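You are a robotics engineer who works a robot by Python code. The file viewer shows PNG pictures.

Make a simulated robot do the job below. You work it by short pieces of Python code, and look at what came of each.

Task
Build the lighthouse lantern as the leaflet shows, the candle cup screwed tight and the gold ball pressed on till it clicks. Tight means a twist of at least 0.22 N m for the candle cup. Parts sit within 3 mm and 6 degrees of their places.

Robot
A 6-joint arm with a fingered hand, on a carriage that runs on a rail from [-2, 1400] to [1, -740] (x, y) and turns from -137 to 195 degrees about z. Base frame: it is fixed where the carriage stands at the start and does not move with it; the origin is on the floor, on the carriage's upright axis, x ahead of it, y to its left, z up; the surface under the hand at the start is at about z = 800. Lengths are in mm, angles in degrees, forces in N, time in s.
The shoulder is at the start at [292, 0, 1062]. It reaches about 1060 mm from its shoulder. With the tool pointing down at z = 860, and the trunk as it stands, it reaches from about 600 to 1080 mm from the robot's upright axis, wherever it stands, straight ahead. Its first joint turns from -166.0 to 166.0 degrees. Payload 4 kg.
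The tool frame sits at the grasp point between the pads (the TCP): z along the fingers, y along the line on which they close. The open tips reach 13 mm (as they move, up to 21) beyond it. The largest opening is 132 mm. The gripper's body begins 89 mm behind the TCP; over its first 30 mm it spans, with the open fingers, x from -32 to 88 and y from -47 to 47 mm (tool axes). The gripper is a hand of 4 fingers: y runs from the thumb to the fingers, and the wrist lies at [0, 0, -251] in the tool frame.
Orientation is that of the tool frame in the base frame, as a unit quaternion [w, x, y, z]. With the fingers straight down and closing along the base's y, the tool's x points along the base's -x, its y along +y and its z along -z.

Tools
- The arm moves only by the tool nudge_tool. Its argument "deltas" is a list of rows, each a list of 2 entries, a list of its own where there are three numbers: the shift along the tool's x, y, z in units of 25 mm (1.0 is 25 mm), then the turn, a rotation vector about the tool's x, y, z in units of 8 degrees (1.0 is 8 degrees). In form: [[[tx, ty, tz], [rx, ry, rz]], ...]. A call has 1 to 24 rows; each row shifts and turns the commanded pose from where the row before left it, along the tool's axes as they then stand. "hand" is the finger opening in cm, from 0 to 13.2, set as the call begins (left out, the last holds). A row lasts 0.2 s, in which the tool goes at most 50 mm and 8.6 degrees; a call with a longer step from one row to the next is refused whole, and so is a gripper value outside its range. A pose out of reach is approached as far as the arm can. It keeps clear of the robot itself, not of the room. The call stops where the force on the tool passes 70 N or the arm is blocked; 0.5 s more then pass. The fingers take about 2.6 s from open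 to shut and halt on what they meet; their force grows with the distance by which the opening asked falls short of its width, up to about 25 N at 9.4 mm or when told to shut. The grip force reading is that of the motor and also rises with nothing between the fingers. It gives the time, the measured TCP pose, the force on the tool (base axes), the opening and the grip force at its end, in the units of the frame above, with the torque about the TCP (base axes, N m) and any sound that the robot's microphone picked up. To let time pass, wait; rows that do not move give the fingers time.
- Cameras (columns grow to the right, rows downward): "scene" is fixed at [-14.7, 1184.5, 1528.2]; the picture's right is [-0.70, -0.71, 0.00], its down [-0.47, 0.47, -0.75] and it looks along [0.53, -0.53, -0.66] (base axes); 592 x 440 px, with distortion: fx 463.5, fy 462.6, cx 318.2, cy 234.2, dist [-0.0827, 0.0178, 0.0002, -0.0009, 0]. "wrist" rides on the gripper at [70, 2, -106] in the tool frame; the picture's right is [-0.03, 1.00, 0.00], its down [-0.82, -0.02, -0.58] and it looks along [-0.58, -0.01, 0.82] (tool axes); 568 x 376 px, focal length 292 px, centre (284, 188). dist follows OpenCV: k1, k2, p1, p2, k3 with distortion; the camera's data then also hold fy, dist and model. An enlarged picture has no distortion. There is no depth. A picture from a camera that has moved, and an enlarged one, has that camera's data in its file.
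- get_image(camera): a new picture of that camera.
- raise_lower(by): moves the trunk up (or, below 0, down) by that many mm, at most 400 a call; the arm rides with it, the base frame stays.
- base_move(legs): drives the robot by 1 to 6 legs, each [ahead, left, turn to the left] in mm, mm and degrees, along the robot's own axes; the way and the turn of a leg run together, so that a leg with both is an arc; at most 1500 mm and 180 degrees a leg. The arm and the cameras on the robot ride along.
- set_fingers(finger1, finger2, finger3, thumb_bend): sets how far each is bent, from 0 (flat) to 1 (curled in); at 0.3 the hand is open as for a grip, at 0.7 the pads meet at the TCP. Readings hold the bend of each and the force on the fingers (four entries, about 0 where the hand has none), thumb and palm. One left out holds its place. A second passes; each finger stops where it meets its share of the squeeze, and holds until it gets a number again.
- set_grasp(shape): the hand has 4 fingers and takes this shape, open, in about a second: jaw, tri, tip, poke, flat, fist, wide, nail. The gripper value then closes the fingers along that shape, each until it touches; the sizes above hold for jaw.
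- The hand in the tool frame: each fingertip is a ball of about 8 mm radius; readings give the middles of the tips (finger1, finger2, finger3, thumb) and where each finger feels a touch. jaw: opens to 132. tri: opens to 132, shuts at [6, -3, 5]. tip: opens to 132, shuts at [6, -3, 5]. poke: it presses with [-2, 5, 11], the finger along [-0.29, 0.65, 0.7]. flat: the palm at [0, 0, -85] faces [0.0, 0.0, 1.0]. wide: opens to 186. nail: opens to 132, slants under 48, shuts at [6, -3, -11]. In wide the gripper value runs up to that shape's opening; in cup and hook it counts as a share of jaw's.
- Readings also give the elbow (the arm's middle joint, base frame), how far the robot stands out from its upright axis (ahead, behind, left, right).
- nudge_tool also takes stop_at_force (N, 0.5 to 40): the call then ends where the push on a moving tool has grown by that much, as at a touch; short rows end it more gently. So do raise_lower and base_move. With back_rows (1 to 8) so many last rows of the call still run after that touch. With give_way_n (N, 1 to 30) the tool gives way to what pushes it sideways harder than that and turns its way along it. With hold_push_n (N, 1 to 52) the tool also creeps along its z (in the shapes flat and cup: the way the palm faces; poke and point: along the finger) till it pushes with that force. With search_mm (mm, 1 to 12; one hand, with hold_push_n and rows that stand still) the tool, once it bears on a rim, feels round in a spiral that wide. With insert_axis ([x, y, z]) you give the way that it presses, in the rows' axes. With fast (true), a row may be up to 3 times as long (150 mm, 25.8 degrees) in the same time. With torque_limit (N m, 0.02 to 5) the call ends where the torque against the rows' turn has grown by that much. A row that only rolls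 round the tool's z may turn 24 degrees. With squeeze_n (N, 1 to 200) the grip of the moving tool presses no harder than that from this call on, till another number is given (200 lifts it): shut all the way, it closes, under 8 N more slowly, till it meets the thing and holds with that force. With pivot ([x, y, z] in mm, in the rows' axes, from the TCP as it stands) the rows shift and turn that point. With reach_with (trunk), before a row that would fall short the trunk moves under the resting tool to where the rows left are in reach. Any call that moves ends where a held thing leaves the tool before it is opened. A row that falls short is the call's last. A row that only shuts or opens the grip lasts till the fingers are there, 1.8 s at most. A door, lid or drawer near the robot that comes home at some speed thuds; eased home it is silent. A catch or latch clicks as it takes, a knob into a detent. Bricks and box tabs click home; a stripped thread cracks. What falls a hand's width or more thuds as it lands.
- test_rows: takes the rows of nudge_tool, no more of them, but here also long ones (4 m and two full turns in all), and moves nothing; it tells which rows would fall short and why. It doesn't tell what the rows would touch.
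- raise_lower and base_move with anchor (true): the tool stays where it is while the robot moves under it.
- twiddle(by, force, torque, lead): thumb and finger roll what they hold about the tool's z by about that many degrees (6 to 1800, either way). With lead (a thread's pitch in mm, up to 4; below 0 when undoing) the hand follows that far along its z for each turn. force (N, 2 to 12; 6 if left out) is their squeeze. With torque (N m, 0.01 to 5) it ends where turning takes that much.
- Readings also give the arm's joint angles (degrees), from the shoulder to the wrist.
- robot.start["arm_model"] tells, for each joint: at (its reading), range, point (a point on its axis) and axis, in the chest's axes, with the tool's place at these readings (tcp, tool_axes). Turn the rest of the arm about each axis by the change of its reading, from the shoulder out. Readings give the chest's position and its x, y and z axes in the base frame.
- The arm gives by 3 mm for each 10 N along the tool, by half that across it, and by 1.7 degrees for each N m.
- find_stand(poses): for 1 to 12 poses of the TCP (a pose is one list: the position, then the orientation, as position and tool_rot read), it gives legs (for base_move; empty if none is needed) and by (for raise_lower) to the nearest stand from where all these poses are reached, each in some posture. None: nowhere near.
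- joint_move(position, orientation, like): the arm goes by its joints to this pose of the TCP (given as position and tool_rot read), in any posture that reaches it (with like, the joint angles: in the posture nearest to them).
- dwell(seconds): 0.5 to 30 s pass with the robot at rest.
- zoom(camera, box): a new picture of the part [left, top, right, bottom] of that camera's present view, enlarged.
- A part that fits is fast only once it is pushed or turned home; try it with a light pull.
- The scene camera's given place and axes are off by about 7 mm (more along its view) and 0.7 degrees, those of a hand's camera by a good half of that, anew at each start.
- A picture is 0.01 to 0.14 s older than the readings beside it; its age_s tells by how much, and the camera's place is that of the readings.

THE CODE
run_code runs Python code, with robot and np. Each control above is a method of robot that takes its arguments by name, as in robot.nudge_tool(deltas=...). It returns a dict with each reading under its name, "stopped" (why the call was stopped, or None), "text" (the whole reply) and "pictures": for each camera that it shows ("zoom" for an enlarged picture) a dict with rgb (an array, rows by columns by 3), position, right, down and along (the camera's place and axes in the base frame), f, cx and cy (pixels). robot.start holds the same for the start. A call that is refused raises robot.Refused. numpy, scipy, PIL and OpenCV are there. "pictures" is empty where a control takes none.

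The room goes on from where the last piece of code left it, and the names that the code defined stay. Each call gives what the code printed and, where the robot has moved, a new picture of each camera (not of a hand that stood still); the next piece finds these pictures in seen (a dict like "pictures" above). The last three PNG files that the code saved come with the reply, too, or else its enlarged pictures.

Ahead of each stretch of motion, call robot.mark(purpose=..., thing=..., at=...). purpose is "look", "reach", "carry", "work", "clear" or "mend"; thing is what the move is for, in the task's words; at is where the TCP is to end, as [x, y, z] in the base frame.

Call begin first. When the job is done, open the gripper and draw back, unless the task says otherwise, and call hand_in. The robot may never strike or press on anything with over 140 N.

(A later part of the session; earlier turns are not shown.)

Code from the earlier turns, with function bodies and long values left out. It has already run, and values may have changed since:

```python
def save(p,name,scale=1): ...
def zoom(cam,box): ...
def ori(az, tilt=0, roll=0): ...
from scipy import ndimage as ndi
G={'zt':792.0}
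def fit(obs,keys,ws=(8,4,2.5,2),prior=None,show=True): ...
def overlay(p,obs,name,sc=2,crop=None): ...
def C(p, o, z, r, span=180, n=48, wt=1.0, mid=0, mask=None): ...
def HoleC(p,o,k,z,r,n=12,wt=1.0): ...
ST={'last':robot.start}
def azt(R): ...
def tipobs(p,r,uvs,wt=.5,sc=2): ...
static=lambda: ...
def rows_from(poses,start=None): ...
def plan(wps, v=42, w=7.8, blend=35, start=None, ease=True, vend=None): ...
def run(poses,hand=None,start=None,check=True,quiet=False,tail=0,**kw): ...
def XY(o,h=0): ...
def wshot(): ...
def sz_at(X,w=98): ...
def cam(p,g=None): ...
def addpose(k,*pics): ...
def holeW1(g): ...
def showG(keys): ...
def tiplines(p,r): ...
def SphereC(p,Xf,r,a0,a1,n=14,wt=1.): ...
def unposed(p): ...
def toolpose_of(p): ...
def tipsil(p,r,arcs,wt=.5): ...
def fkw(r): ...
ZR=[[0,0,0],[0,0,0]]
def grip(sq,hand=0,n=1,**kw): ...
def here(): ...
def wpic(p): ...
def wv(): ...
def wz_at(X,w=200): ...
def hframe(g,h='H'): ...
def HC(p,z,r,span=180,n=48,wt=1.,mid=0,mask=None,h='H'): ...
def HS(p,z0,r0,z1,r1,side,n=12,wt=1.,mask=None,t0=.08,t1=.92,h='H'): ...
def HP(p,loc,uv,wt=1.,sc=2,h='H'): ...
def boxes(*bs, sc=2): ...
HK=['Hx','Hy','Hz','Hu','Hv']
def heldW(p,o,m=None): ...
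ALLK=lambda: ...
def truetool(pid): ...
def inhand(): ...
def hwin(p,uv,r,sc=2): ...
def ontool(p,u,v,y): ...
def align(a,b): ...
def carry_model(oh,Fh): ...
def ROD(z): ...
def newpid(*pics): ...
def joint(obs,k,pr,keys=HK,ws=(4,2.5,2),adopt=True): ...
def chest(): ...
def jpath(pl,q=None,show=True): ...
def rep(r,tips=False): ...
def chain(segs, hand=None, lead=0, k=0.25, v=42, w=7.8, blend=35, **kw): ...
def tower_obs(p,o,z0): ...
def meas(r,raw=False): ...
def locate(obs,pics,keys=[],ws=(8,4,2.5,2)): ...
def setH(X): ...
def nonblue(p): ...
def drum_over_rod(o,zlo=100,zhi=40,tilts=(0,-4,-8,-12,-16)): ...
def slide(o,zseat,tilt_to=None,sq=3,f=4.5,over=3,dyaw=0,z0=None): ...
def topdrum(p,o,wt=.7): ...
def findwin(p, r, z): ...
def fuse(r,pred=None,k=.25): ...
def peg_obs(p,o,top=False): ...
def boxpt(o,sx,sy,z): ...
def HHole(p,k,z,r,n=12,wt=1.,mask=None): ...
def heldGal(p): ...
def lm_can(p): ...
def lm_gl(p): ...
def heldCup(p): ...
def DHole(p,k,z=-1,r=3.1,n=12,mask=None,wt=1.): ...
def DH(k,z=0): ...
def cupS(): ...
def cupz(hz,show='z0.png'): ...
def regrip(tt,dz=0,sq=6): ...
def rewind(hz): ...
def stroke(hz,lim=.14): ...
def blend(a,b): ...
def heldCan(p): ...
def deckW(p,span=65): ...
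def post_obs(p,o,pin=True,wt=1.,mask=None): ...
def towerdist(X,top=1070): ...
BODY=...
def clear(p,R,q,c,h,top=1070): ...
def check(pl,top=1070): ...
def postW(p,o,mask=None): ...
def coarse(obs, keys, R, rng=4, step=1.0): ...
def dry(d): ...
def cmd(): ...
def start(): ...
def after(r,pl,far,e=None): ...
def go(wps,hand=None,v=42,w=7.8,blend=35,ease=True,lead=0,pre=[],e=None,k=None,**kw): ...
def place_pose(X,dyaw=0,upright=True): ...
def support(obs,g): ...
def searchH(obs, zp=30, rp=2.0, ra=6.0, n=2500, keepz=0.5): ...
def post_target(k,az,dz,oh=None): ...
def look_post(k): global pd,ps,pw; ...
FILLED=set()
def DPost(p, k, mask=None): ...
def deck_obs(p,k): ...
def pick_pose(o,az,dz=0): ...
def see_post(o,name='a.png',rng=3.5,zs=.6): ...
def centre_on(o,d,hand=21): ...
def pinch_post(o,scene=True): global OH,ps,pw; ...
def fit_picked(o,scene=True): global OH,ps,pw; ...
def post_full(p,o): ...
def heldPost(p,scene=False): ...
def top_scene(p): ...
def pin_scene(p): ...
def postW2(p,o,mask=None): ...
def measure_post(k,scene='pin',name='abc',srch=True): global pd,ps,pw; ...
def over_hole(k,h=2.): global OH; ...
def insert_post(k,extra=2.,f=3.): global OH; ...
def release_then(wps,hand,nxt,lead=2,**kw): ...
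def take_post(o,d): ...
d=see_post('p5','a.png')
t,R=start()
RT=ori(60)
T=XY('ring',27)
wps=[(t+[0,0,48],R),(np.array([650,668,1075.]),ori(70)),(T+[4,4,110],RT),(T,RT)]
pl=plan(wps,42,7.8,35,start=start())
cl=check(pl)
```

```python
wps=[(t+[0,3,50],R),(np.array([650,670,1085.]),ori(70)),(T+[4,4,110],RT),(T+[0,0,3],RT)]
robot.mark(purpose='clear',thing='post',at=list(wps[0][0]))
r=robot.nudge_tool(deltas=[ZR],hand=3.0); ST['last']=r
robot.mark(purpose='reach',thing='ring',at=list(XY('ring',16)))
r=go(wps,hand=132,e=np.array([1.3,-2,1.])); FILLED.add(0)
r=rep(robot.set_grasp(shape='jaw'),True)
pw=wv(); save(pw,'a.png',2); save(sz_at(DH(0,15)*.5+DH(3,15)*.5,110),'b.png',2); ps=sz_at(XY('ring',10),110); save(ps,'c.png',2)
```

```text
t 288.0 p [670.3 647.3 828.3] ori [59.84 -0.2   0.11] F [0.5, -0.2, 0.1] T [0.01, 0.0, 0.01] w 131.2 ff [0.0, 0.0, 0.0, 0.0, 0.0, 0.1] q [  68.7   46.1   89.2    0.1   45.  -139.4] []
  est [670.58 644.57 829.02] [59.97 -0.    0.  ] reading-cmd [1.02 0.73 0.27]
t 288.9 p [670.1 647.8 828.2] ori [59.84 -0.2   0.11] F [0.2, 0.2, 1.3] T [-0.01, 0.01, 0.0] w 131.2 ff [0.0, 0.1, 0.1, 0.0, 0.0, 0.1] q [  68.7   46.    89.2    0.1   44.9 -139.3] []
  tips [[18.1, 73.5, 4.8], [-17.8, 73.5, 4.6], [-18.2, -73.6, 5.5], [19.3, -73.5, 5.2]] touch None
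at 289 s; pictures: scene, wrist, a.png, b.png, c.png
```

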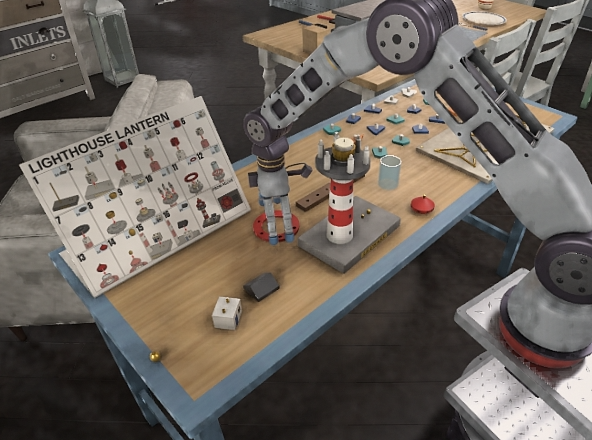

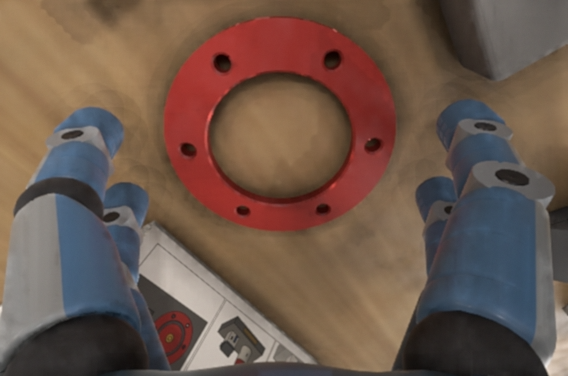

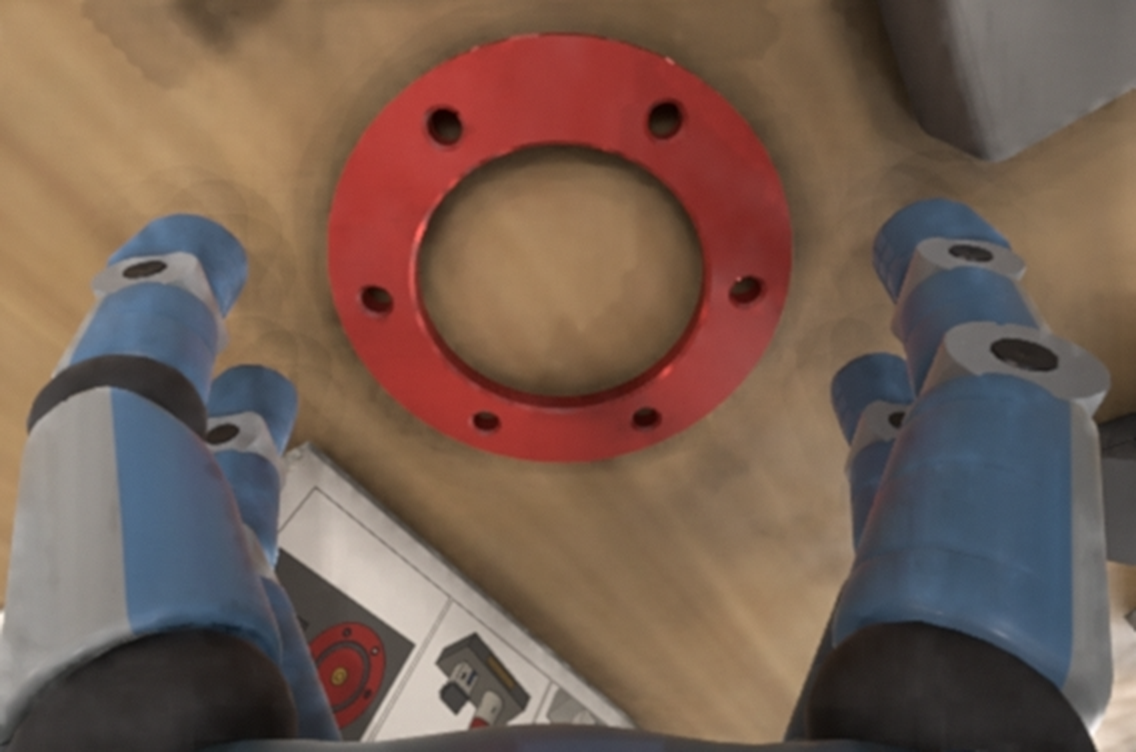

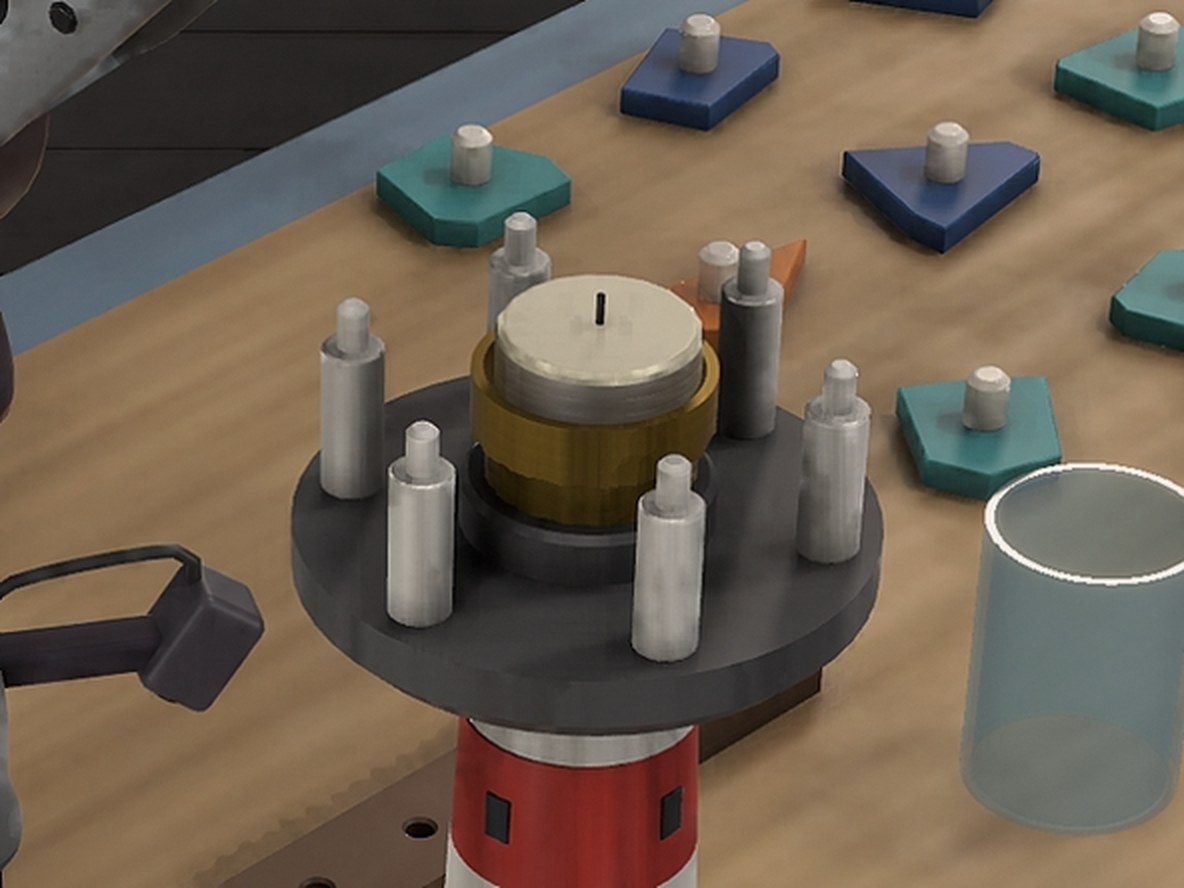

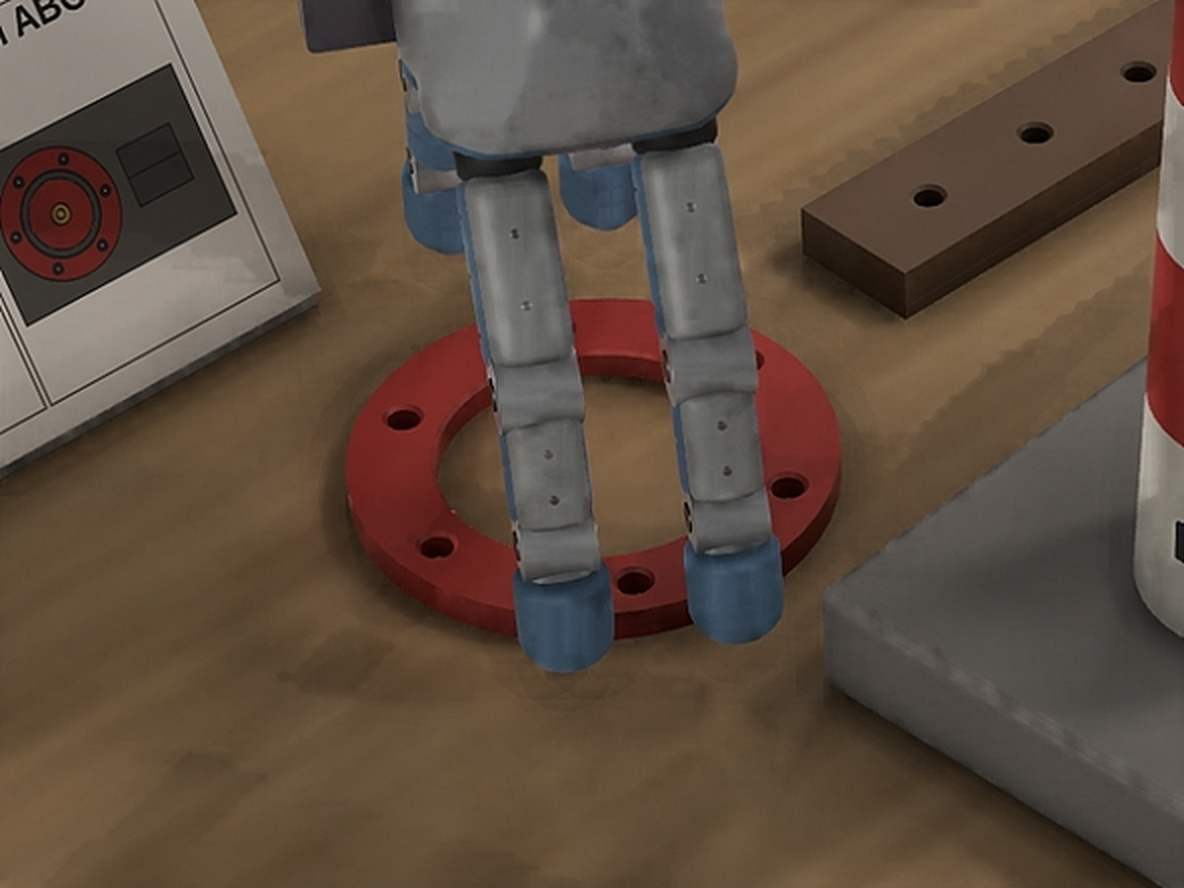

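```python
pw=wpic(zoom('wrist',[100,0,460,238.3]))
def ring_obs(p):
    m=nonblue(p); return [C(p,'ring','zt+ringh-.4',56,n=90,mask=m),C(p,'ring','zt+ringh-.9','ringri',n=24,span=60,mask=m)]+[HoleC(p,'ring',k,'zt+ringh-1',3.1,n=14) for k in range(6)]
ob=ring_obs(pw); k,pr=newpid(pw)
for i in range(3): pr[f'{k}_{i}']=(0,3)
fit(ob,list(pr),ws=(6,3,2),prior=pr); ST['est']=truetool(k); overlay(pw,ob,'a.png')
t,R=here(); print(t,azt(R),'ring in tool',R.T@(XY('ring',0)-t),'est-cmd',t-ST['cmd'][0])
```

```text
v62_0=0.04(0.25) v62_1=-0.66(0.25) v62_2=-0.50(0.17) v62_3=0.11(0.10) v62_4=-0.01(0.09) v62_5=-0.11(0.10) | med res 0.42
[670.76 644.03 828.65] [59.86  0.1   0.04] ring in tool [-0.67 -0.1  29.81] est-cmd [ 1.48 -2.53  0.62]
at 289 s; pictures: a.png
```

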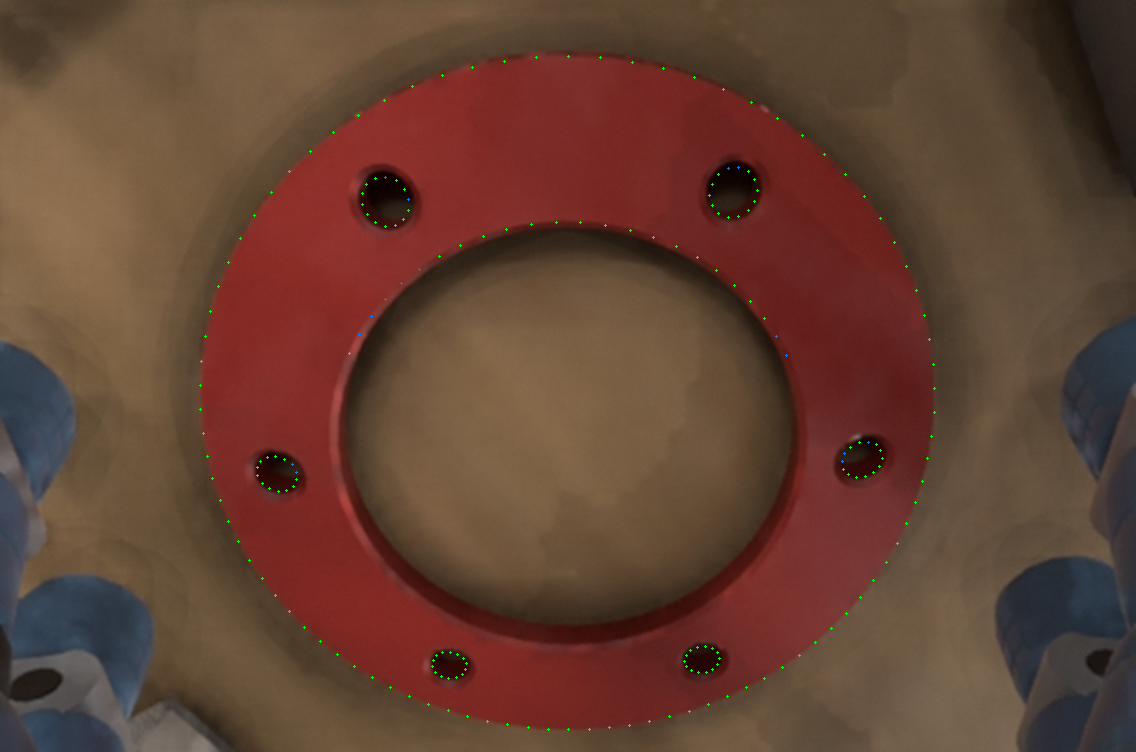

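```python
t,R=start(); T=XY('ring',14.5)
pl=[(np.r_[T[:2],z],R) for z in(t[2]-4,t[2]-8,T[2]+4,T[2]+2.6,T[2]+1.3,T[2])]
e=t-ST['cmd'][0]; r=run(pl,hand=117,start=(t,R),stop_at_force=2.); after(r,pl,False,e); print(ST['est'][0]-XY('ring',0),r['fingertips'],r.get('touch'))
save(sz_at(XY('ring',10),98),'c.png',2)
```

```text
t 290.9 p [669.7 646.9 813.1] ori [59.84 -0.2   0.11] F [0.1, 0.3, -0.3] T [0.01, 0.03, -0.03] w 116.4 ff [0.0, 0.0, 0.2, 0.0, 0.0, 0.1] q [  68.6   47.4   89.2    0.1   43.6 -139.3] ["stopped in row 6: the force on the tool changed by as much as was asked; the commanded pose now lies on the row's line, as far along as the tool got"]
[ 0.13  0.26 15.14] [[17.7, 67.6, 4.9], [-17.4, 65.5, 4.7], [-17.4, -66.5, 6.1], [18.8, -66.9, 4.7]] None
at 291 s; pictures: scene, wrist, c.png
```

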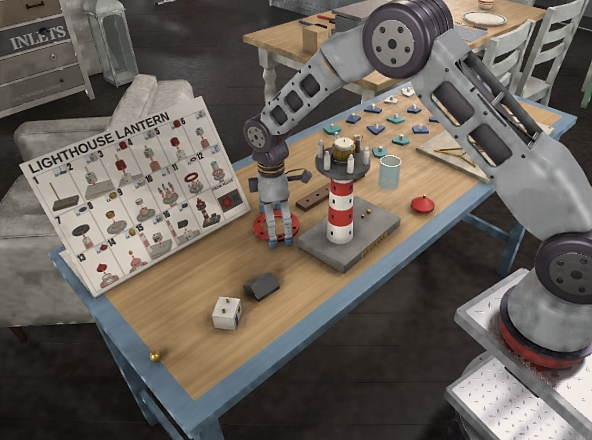

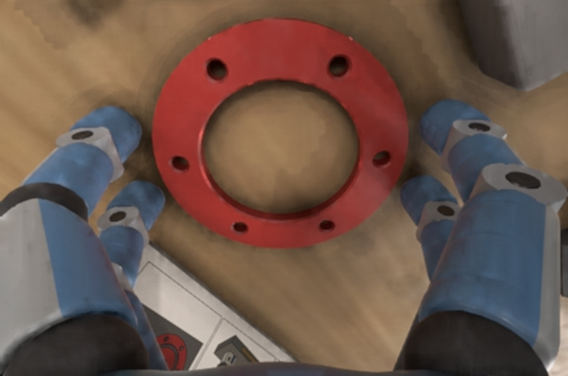

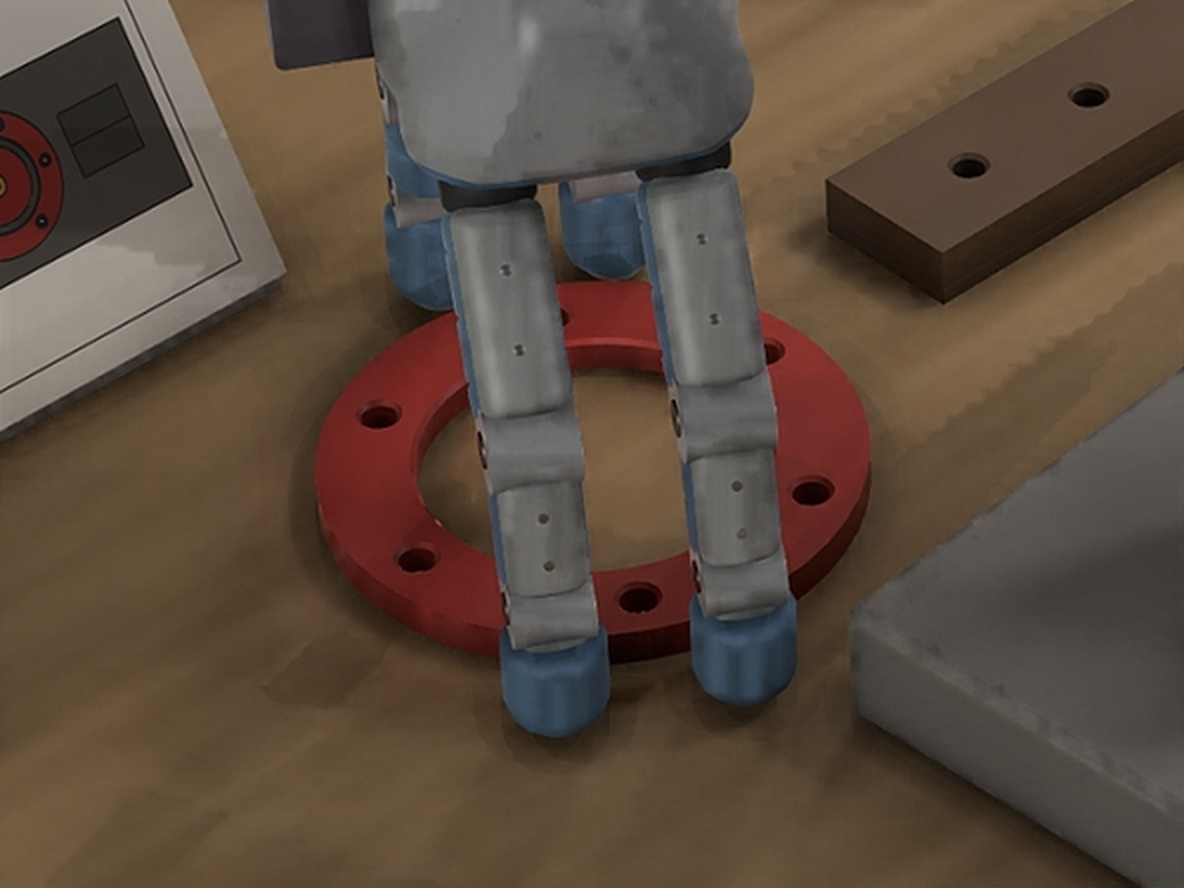

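```python
def heldRing(p,holes=range(6)):
    m=nonblue(p); h=G['ringh']
    return [HC(p,h-.4,56,n=70,span=110,mid=180,mask=m),HC(p,0.4,56,n=20,span=28,mask=m)]+[HHole(p,k,h-1,3.1,n=14,mask=m) for k in holes]
pw=wpic(zoom('wrist',[100,0,460,238.3])); ob=ring_obs(pw); k,pr=newpid(pw)
for i in range(3): pr[f'{k}_{i}']=(0,3)
fit(ob,list(pr),ws=(6,3,2),prior=pr); ST['est']=truetool(k); t,R=here(); print('ring in tool',R.T@(XY('ring',0)-t))
r=grip(10); ST['cmd']=cmd()
pw=wpic(zoom('wrist',[100,10,460,248.3])); save(pw,'a.png',2); save(sz_at(XY('ring',10),98),'c.png',2)
```

```text
v63_0=-0.37(0.27) v63_1=-0.81(0.26) v63_2=-0.51(0.19) v63_3=0.29(0.12) v63_4=-0.17(0.10) v63_5=-0.09(0.09) | med res 0.55
ring in tool [ 0.09  0.19 15.03]
t 292.0 p [669.6 647.1 813.6] ori [59.84 -0.04  0.16] F [-0.1, 0.3, 1.6] T [0.03, -0.01, -0.02] w 103.3 ff [4.3, 4.7, 5.0, 0.0, 3.4, 0.0] q [  68.6   47.3   89.2    0.2   43.6 -139.3] ['mean force: [-0.2, 0.05, 0.82]']
  tips [[17.9, 59.4, 6.0], [-17.9, 57.7, 5.7], [-18.0, -57.6, 5.6], [19.7, -60.6, 5.9]] touch [[17.1, 52.6, 6.1], [-16.5, 55.2, 8.2], [-16.9, -54.8, 7.1], [17.0, -53.7, 6.5]]
at 292 s; pictures: scene, wrist, a.png, c.png
```

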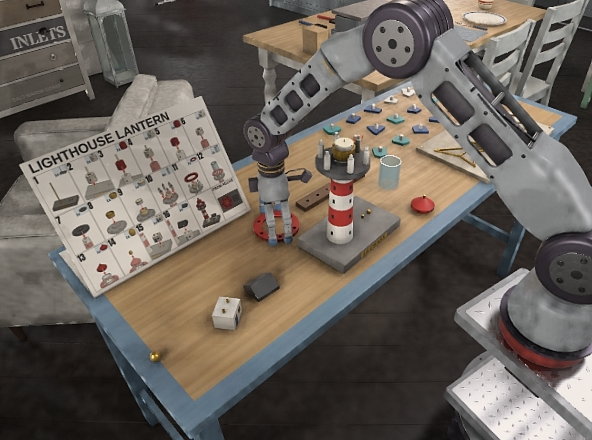

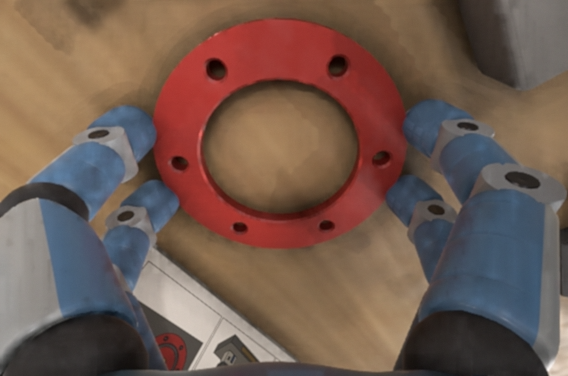

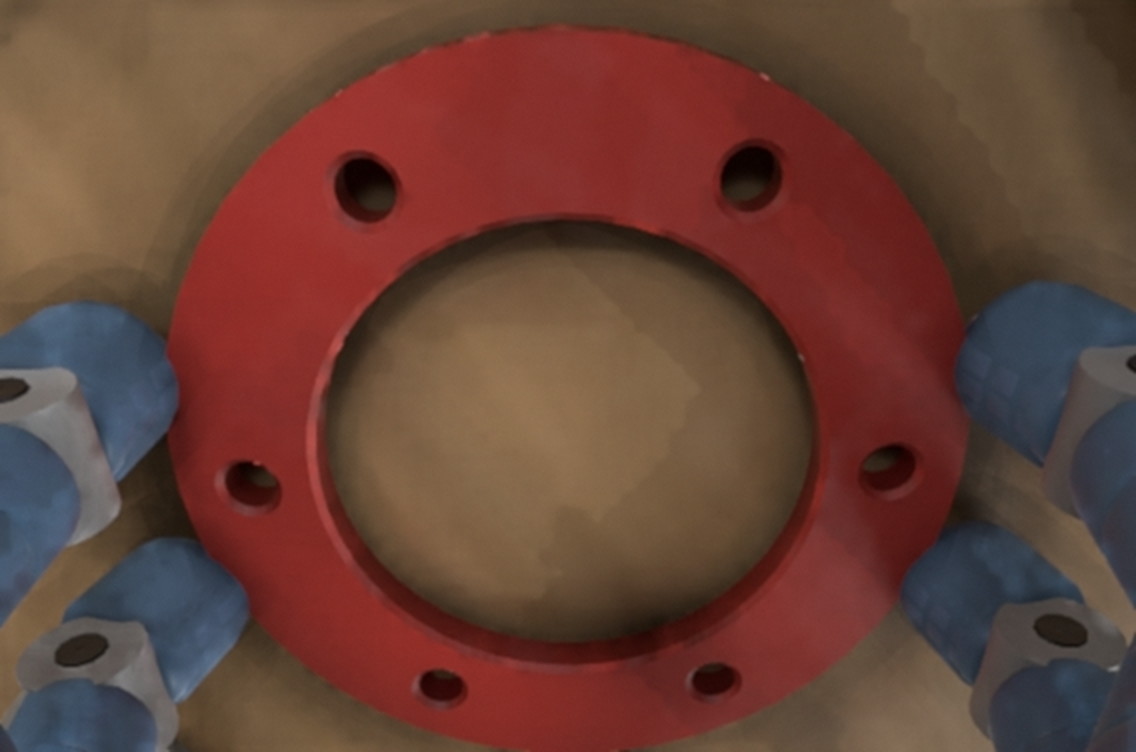

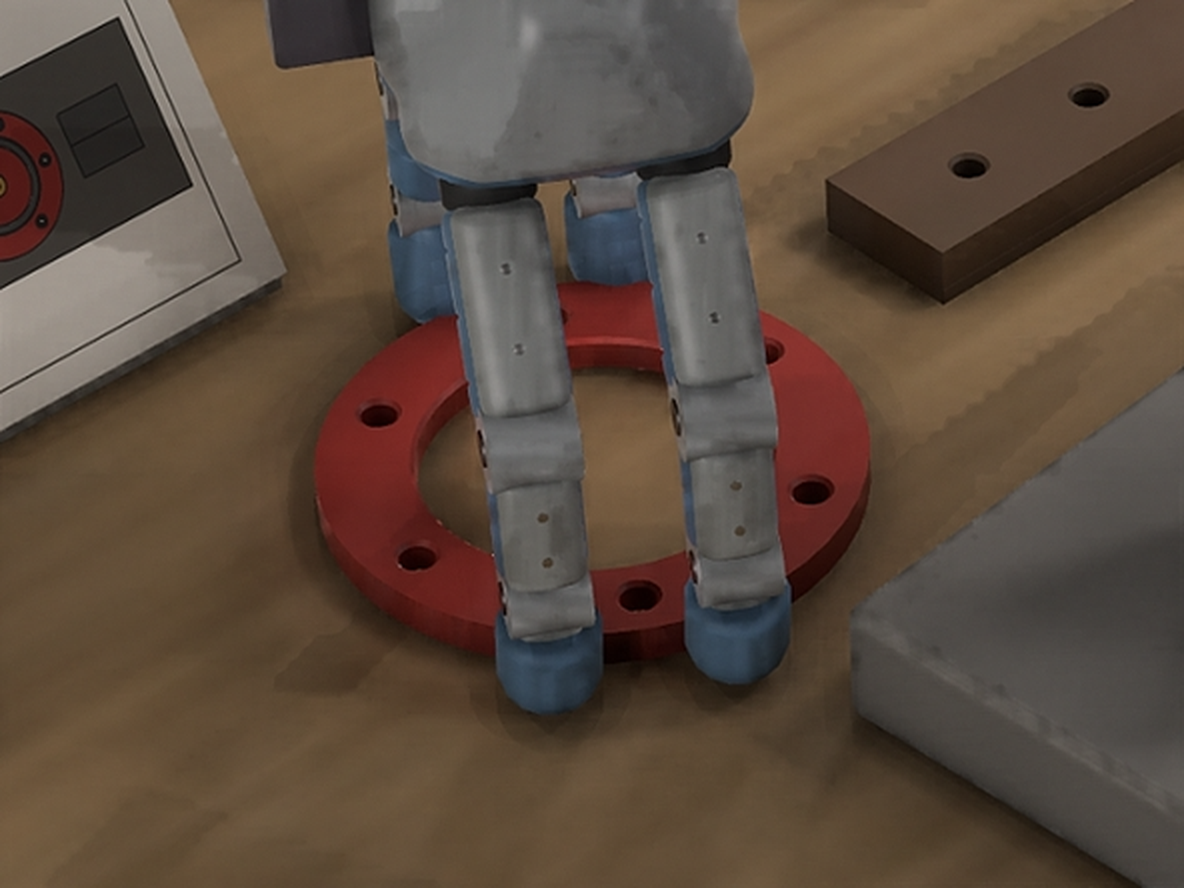

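```python
robot.mark(purpose='carry',thing='ring',at=[520.1,581.8,1074])
setH(XY('ring',0)); G['Ha']=G['ringa']
def fit_ring(name='a.png'):
    global pw
    pw=wpic(zoom('wrist',[90,10,470,261.5])); ob=heldRing(pw); fit(ob,HK+['Ha'],ws=(5,3,2)); overlay(pw,ob,name,sc=1); oh,Fh=inhand(); print('in hand',oh,Fh[:,2],'yaw',G['Ha']-azt(here()[1])[0]); return oh,Fh
OH=fit_ring()
t,R=start(); r=go([(t+[0,0,12],R)],v=7,ease=False); print(r['fingertips'],r['touch']); carry_model(*OH); OH2=fit_ring()
```

```text
Hx=671.49(0.05) Hy=644.65(0.05) Hz=798.75(0.09) Hu=0.05(0.11) Hv=-0.11(0.12) Ha=150.31(0.09) | med res 0.26
in hand [-0.09 -0.06 15.12] [-0. -0. -1.] yaw 90.42579143057712
t 292.9 p [670.1 647.5 825. ] ori [59.84 -0.2   0.11] F [0.6, 0.9, -1.0] T [-0.02, 0.01, -0.01] w 100.9 ff [9.0, 8.2, 9.2, 0.0, 7.9, 0.1] q [  68.6   46.3   89.2    0.1   44.7 -139.3] []
  est [671.36 644.53 825.86] [59.98 -0.    0.  ] reading-cmd [ 0.32  0.57 -0.33]
[[17.7, 58.4, 6.4], [-18.7, 57.1, 5.4], [-18.0, -57.6, 5.6], [19.1, -58.7, 5.9]] [[16.6, 52.7, 5.0], [-17.3, 51.5, 6.4], [-17.6, -52.0, 4.6], [16.6, -54.1, 5.4]]
Hx=671.45(0.05) Hy=644.40(0.04) Hz=810.38(0.10) Hu=-0.43(0.13) Hv=-0.08(0.13) Ha=149.87(0.09) | med res 0.39
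in hand [ 0.06 -0.15 15.48] [ 0.    0.01 -1.  ] yaw 89.89012080847945
at 293 s; pictures: scene, wrist, a.png
```

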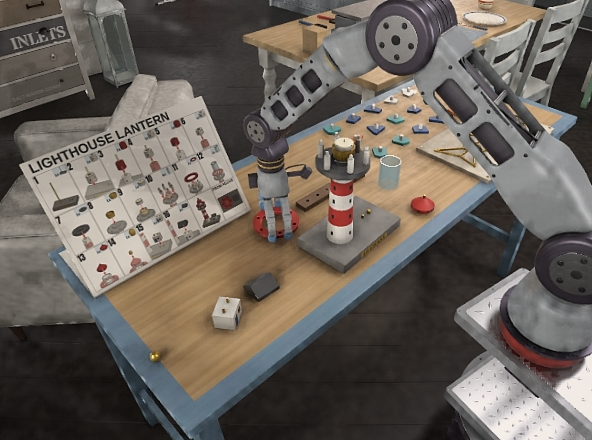

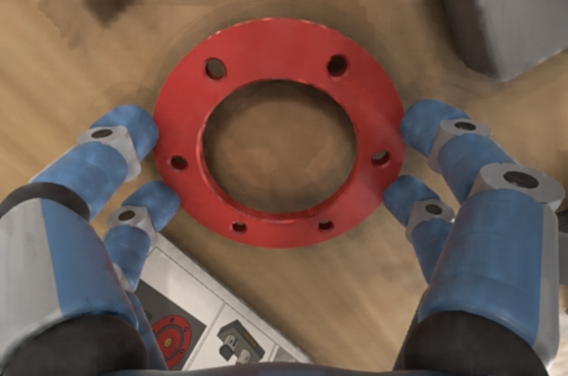

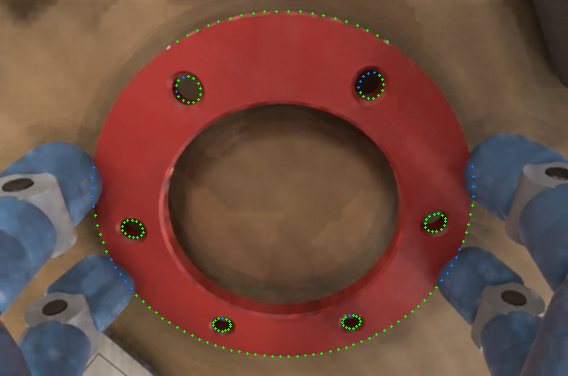

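```python
OH=OH2; yawH=G['Ha']-azt(here()[1])[0]
t,R=start(); RT=ori(151-yawH); T=np.array([G['Dx'],G['Dy'],G['Dz']+39+5])-RT@OH[0]
wps=[(np.array([664,642,1110.]),RT),(T+[0,0,21],RT),(T,RT)]
pl=plan(wps,38,7.8,35,start=start()); cl=check(pl); print(T,[p.round(0) for p,_ in pl])
assert all(p[2]>1094 for p,_ in pl[:-1] if np.hypot(p[0]-520,p[1]-582)<125 and np.hypot(p[0]-520,p[1]-582)>6)
r=go(wps,v=38,e=np.array([2.,-2.6,.5])); print(r['fingertips'],r['touch'])
carry_model(*OH); G['Ha']=yawH+azt(here()[1])[0]; OH=fit_ring(); save(pw,'b.png',2); ps=sz_at([520,582,1065],110); save(ps,'c.png',2)
```

```text
end [  73.   10.  105.    0.   65. -145.    0.] min|J6| 46.0 J5 -0.0 0.0 J7 -145.0 -140.0 max step [1. 5. 8. 0. 5. 1.] err 0.0 rows 14
   clearance forearm,wrist,hand [47. 63. 36.] at rows [0 2 3]
[ 519.96  581.92 1088.65] [array([671., 644., 844.]), array([670., 644., 881.]), array([669., 644., 918.]), array([668., 643., 954.]), array([667., 643., 991.]), array([ 666.,  643., 1028.]), array([ 665.,  642., 1065.]), array([ 660.,  640., 1096.]), array([ 638.,  631., 1110.]), array([ 604.,  617., 1110.]), array([ 570.,  603., 1110.]), array([ 536.,  589., 1110.]), array([ 520.,  582., 1101.]), array([ 520.,  582., 1089.])]
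t 296.1 p [ 517.2  584.4 1088.6] ori [61.34 -0.06 -0.1 ] F [0.4, -0.1, -0.4] T [-0.02, 0.01, 0.0] w 100.8 ff [8.8, 8.1, 8.9, 0.0, 7.9, 0.0] q [  72.6    9.4  106.    -0.2   64.6 -144.6] []
  est [ 519.65  581.77 1088.82] [61.14 -0.01 -0.01] reading-cmd [-0.45  0.03  0.28]
[[17.7, 58.4, 6.4], [-18.7, 57.1, 5.4], [-18.0, -57.6, 5.6], [19.1, -58.7, 5.9]] [[16.9, 52.7, 6.2], [-16.5, 51.7, 6.0], [-17.3, -53.1, 6.5], [17.4, -53.8, 5.9]]
Hx=520.19(0.05) Hy=581.44(0.05) Hz=1073.26(0.10) Hu=0.41(0.13) Hv=-0.52(0.13) Ha=151.74(0.08) | med res 0.56
in hand [ 0.02 -0.63 15.57] [ 0.   -0.01 -1.  ] yaw 90.60188842060205
at 296 s; pictures: scene, wrist, a.png, b.png, c.png
```

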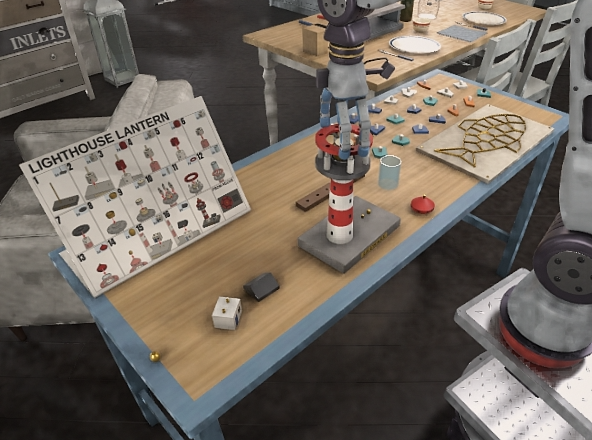

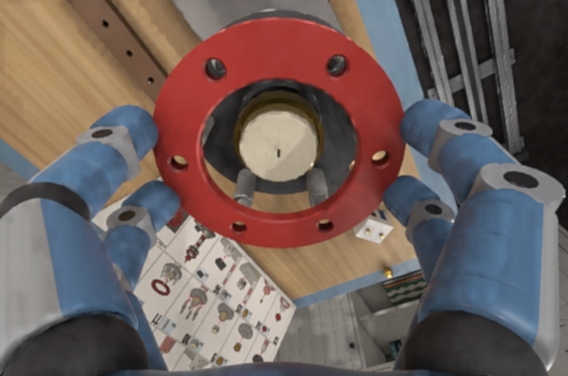

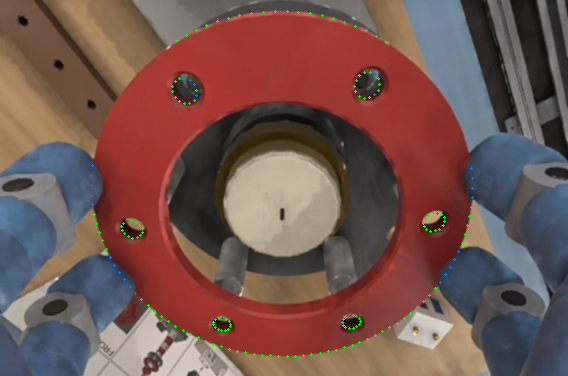

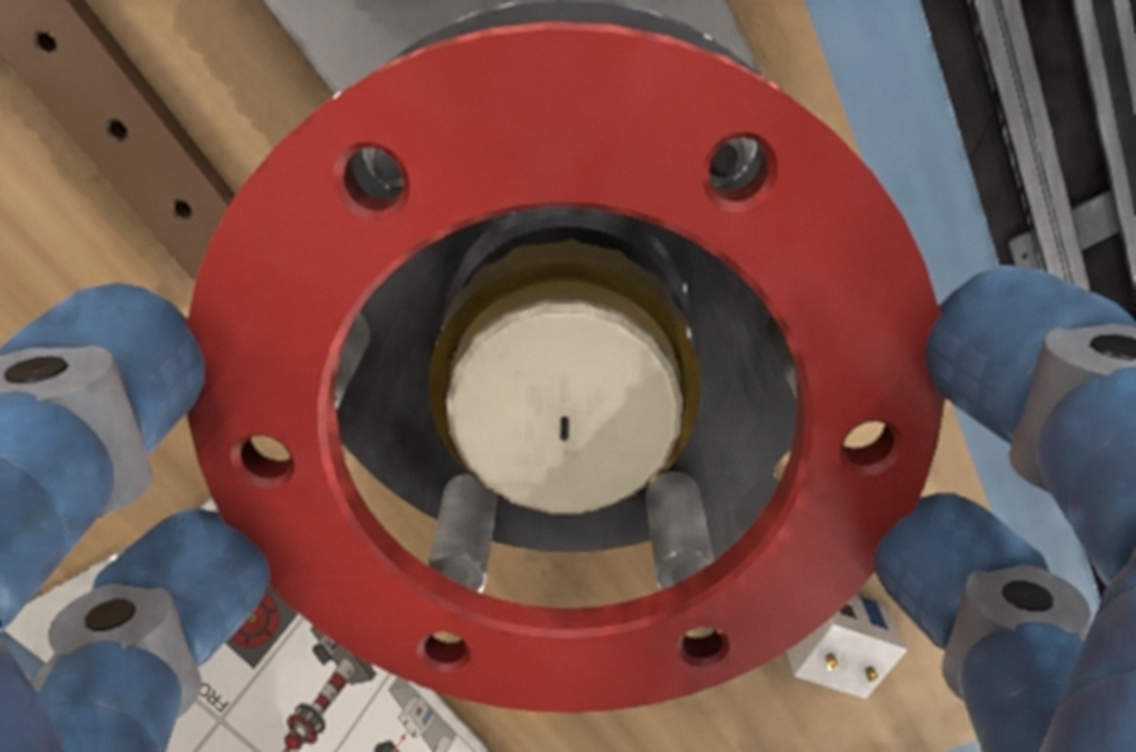

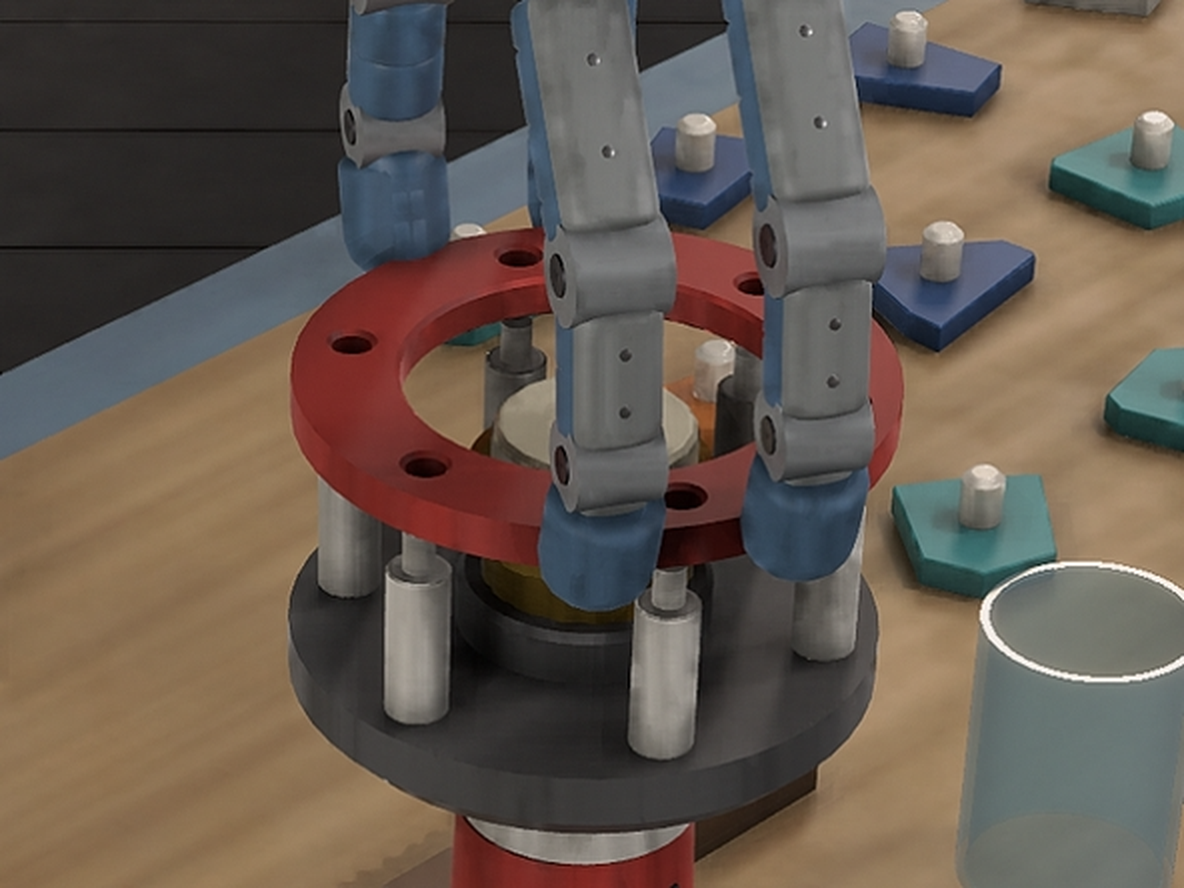

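```python
def notred(p,it=3):
    a=p['rgb'].astype(float); m=((a[...,0]>1.7*a[...,1])&(a[...,0]>1.6*a[...,2]))|((a[...,2]>1.18*a[...,0])&(a[...,2]>a[...,1]*1.04)); m=ndi.binary_dilation(ndi.binary_opening(m,iterations=1),iterations=it)
    def f(uv):
        i=np.clip(uv[:,1].astype(int),0,m.shape[0]-1); j=np.clip(uv[:,0].astype(int),0,m.shape[1]-1); return ~m[i,j]
    return f
G['hc']=4.2
def heldRing(p):
    m=nonblue(p); h=G['ringh']
    return [HC(p,h-.5,56,n=70,span=110,mid=180,mask=m),HC(p,0.5,56,n=20,span=28,mask=m)]+[HHole(p,k,h,4.2,n=16,mask=m) for k in range(6)]
def ringS(p,mask):
    h=G['ringh']
    return [HC(p,h-.5,56,n=60,span=85,mid=180,mask=mask),HC(p,0.5,56,n=60,span=85,mask=mask)]+[HHole(p,k,h,4.2,n=16,mask=mask) for k in range(6)]
mS=boxes((525,0,680,615),(725,0,890,590),(330,0,455,270))
pw=wpic(zoom('wrist',[90,0,470,251.5])); k,pr=newpid(pw); nr=notred(pw)
for i in range(3): pr[f'{k}_{i}']=(0,3)
od=[C(pw,'D','Dz-.5',56,n=16,span=14,mid=180,mask=nr),C(pw,'D','Dz-10',56,n=16,span=20,mask=nr),C(pw,'K','Kz-.5',23,span=22,mid=100,n=10),C(pw,'K','Kz-.5',23,span=22,mid=-100,n=10)]+DPost(pw,5,nr)+DPost(pw,0,nr)
fit(od,list(pr),ws=(5,3,2),prior=pr)
e0=ST['est']; ST['est']=truetool(k); carry_model(*OH); ST['est']=e0
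ow=heldRing(pw); osn=ringS(ps,mS)
fit(od+ow,HK+['Ha']+list(pr),ws=(4,3,2),prior=pr); print('wrist only',hframe(G)[0]-[G['Dx'],G['Dy'],G['Dz']+39])
fit(od+ow+osn,HK+['Ha']+list(pr),ws=(4,3,2),prior=pr); print('both',hframe(G)[0]-[G['Dx'],G['Dy'],G['Dz']+39])
overlay(pw,od+ow,'a.png'); overlay(ps,osn+sum([DPost(ps,j) for j in(0,1,2,5)],[])+[C(ps,'D','Dz-9.5',56,span=85,n=50)],'b.png')
```

```text
v64_0=-1.04(0.32) v64_1=-0.75(0.34) v64_2=0.81(0.25) v64_3=-0.03(0.11) v64_4=0.02(0.11) v64_5=-0.01(0.09) | med res 0.24
Hx=518.84(0.10) Hy=580.79(0.12) Hz=1073.53(0.20) Hu=-0.35(0.16) Hv=-0.83(0.17) Ha=152.03(0.11) v64_0=-1.04(0.32) v64_1=-0.76(0.34) v64_2=0.80(0.25) v64_3=-0.03(0.11) v64_4=0.02(0.11) v64_5=-0.01(0.09) | med res 0.31
wrist only [-1.21 -1.01  5.37]
Hx=519.09(0.07) Hy=582.01(0.07) Hz=1073.36(0.07) Hu=-0.39(0.08) Hv=0.17(0.07) Ha=151.80(0.11) v64_0=0.53(0.29) v64_1=2.41(0.28) v64_2=2.23(0.18) v64_3=-1.06(0.10) v64_4=0.46(0.10) v64_5=0.13(0.10) | med res 0.41
both [-0.97  0.22  5.19]
at 296 s; pictures: a.png, b.png
```

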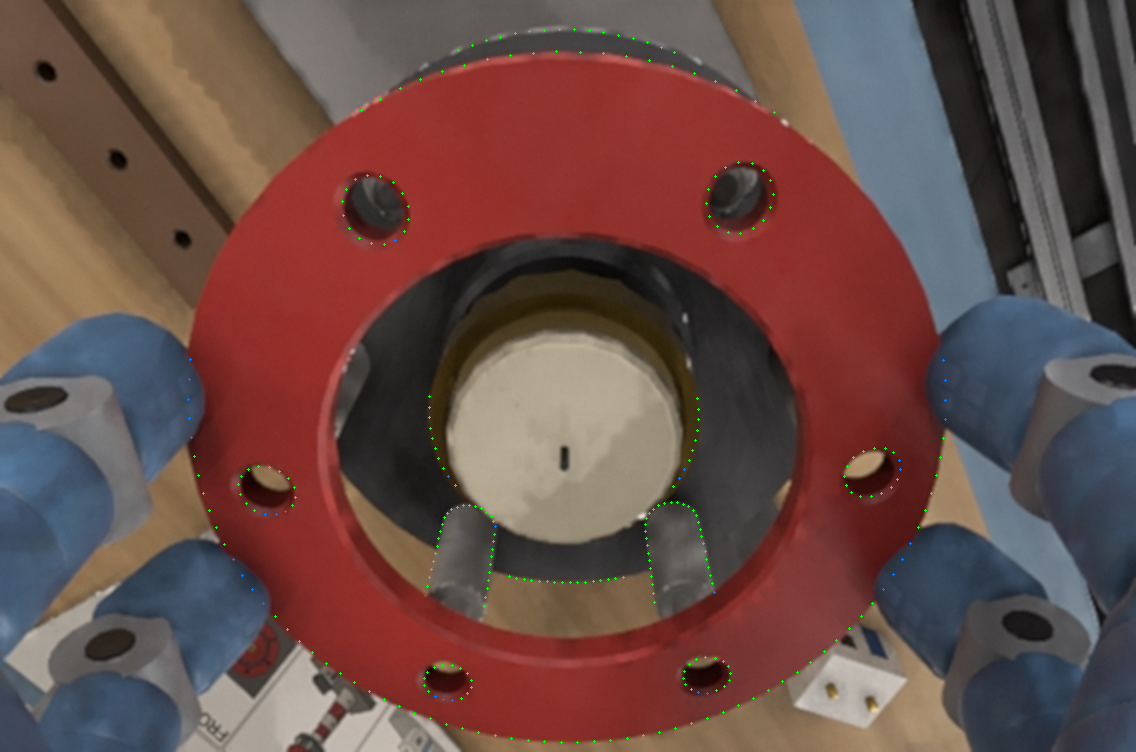

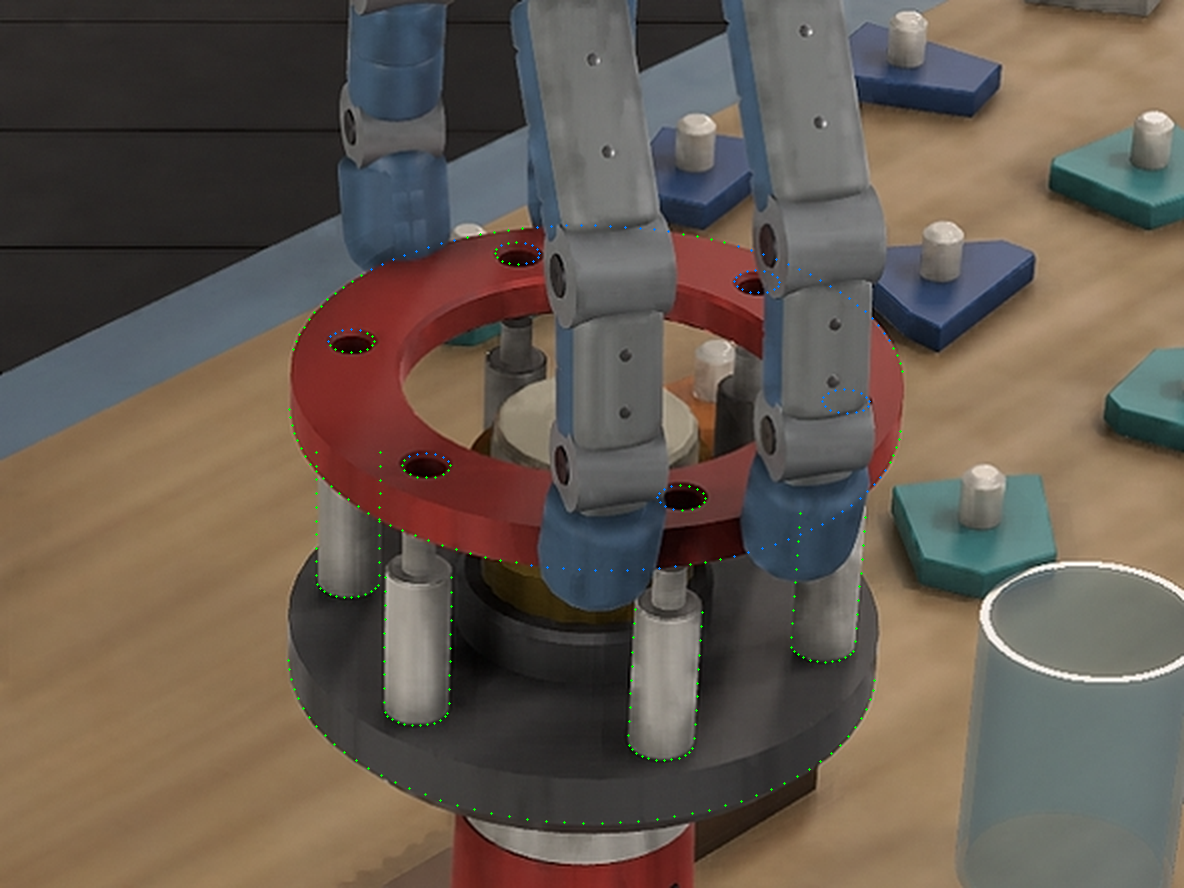

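```python
pz=wpic(zoom('wrist',[190,20,370,139])); save(pz,'a.png',2)
pz2=wpic(zoom('wrist',[200,140,370,252.5])); save(pz2,'b.png',2)
```

```text
at 296 s; pictures: a.png, b.png
```

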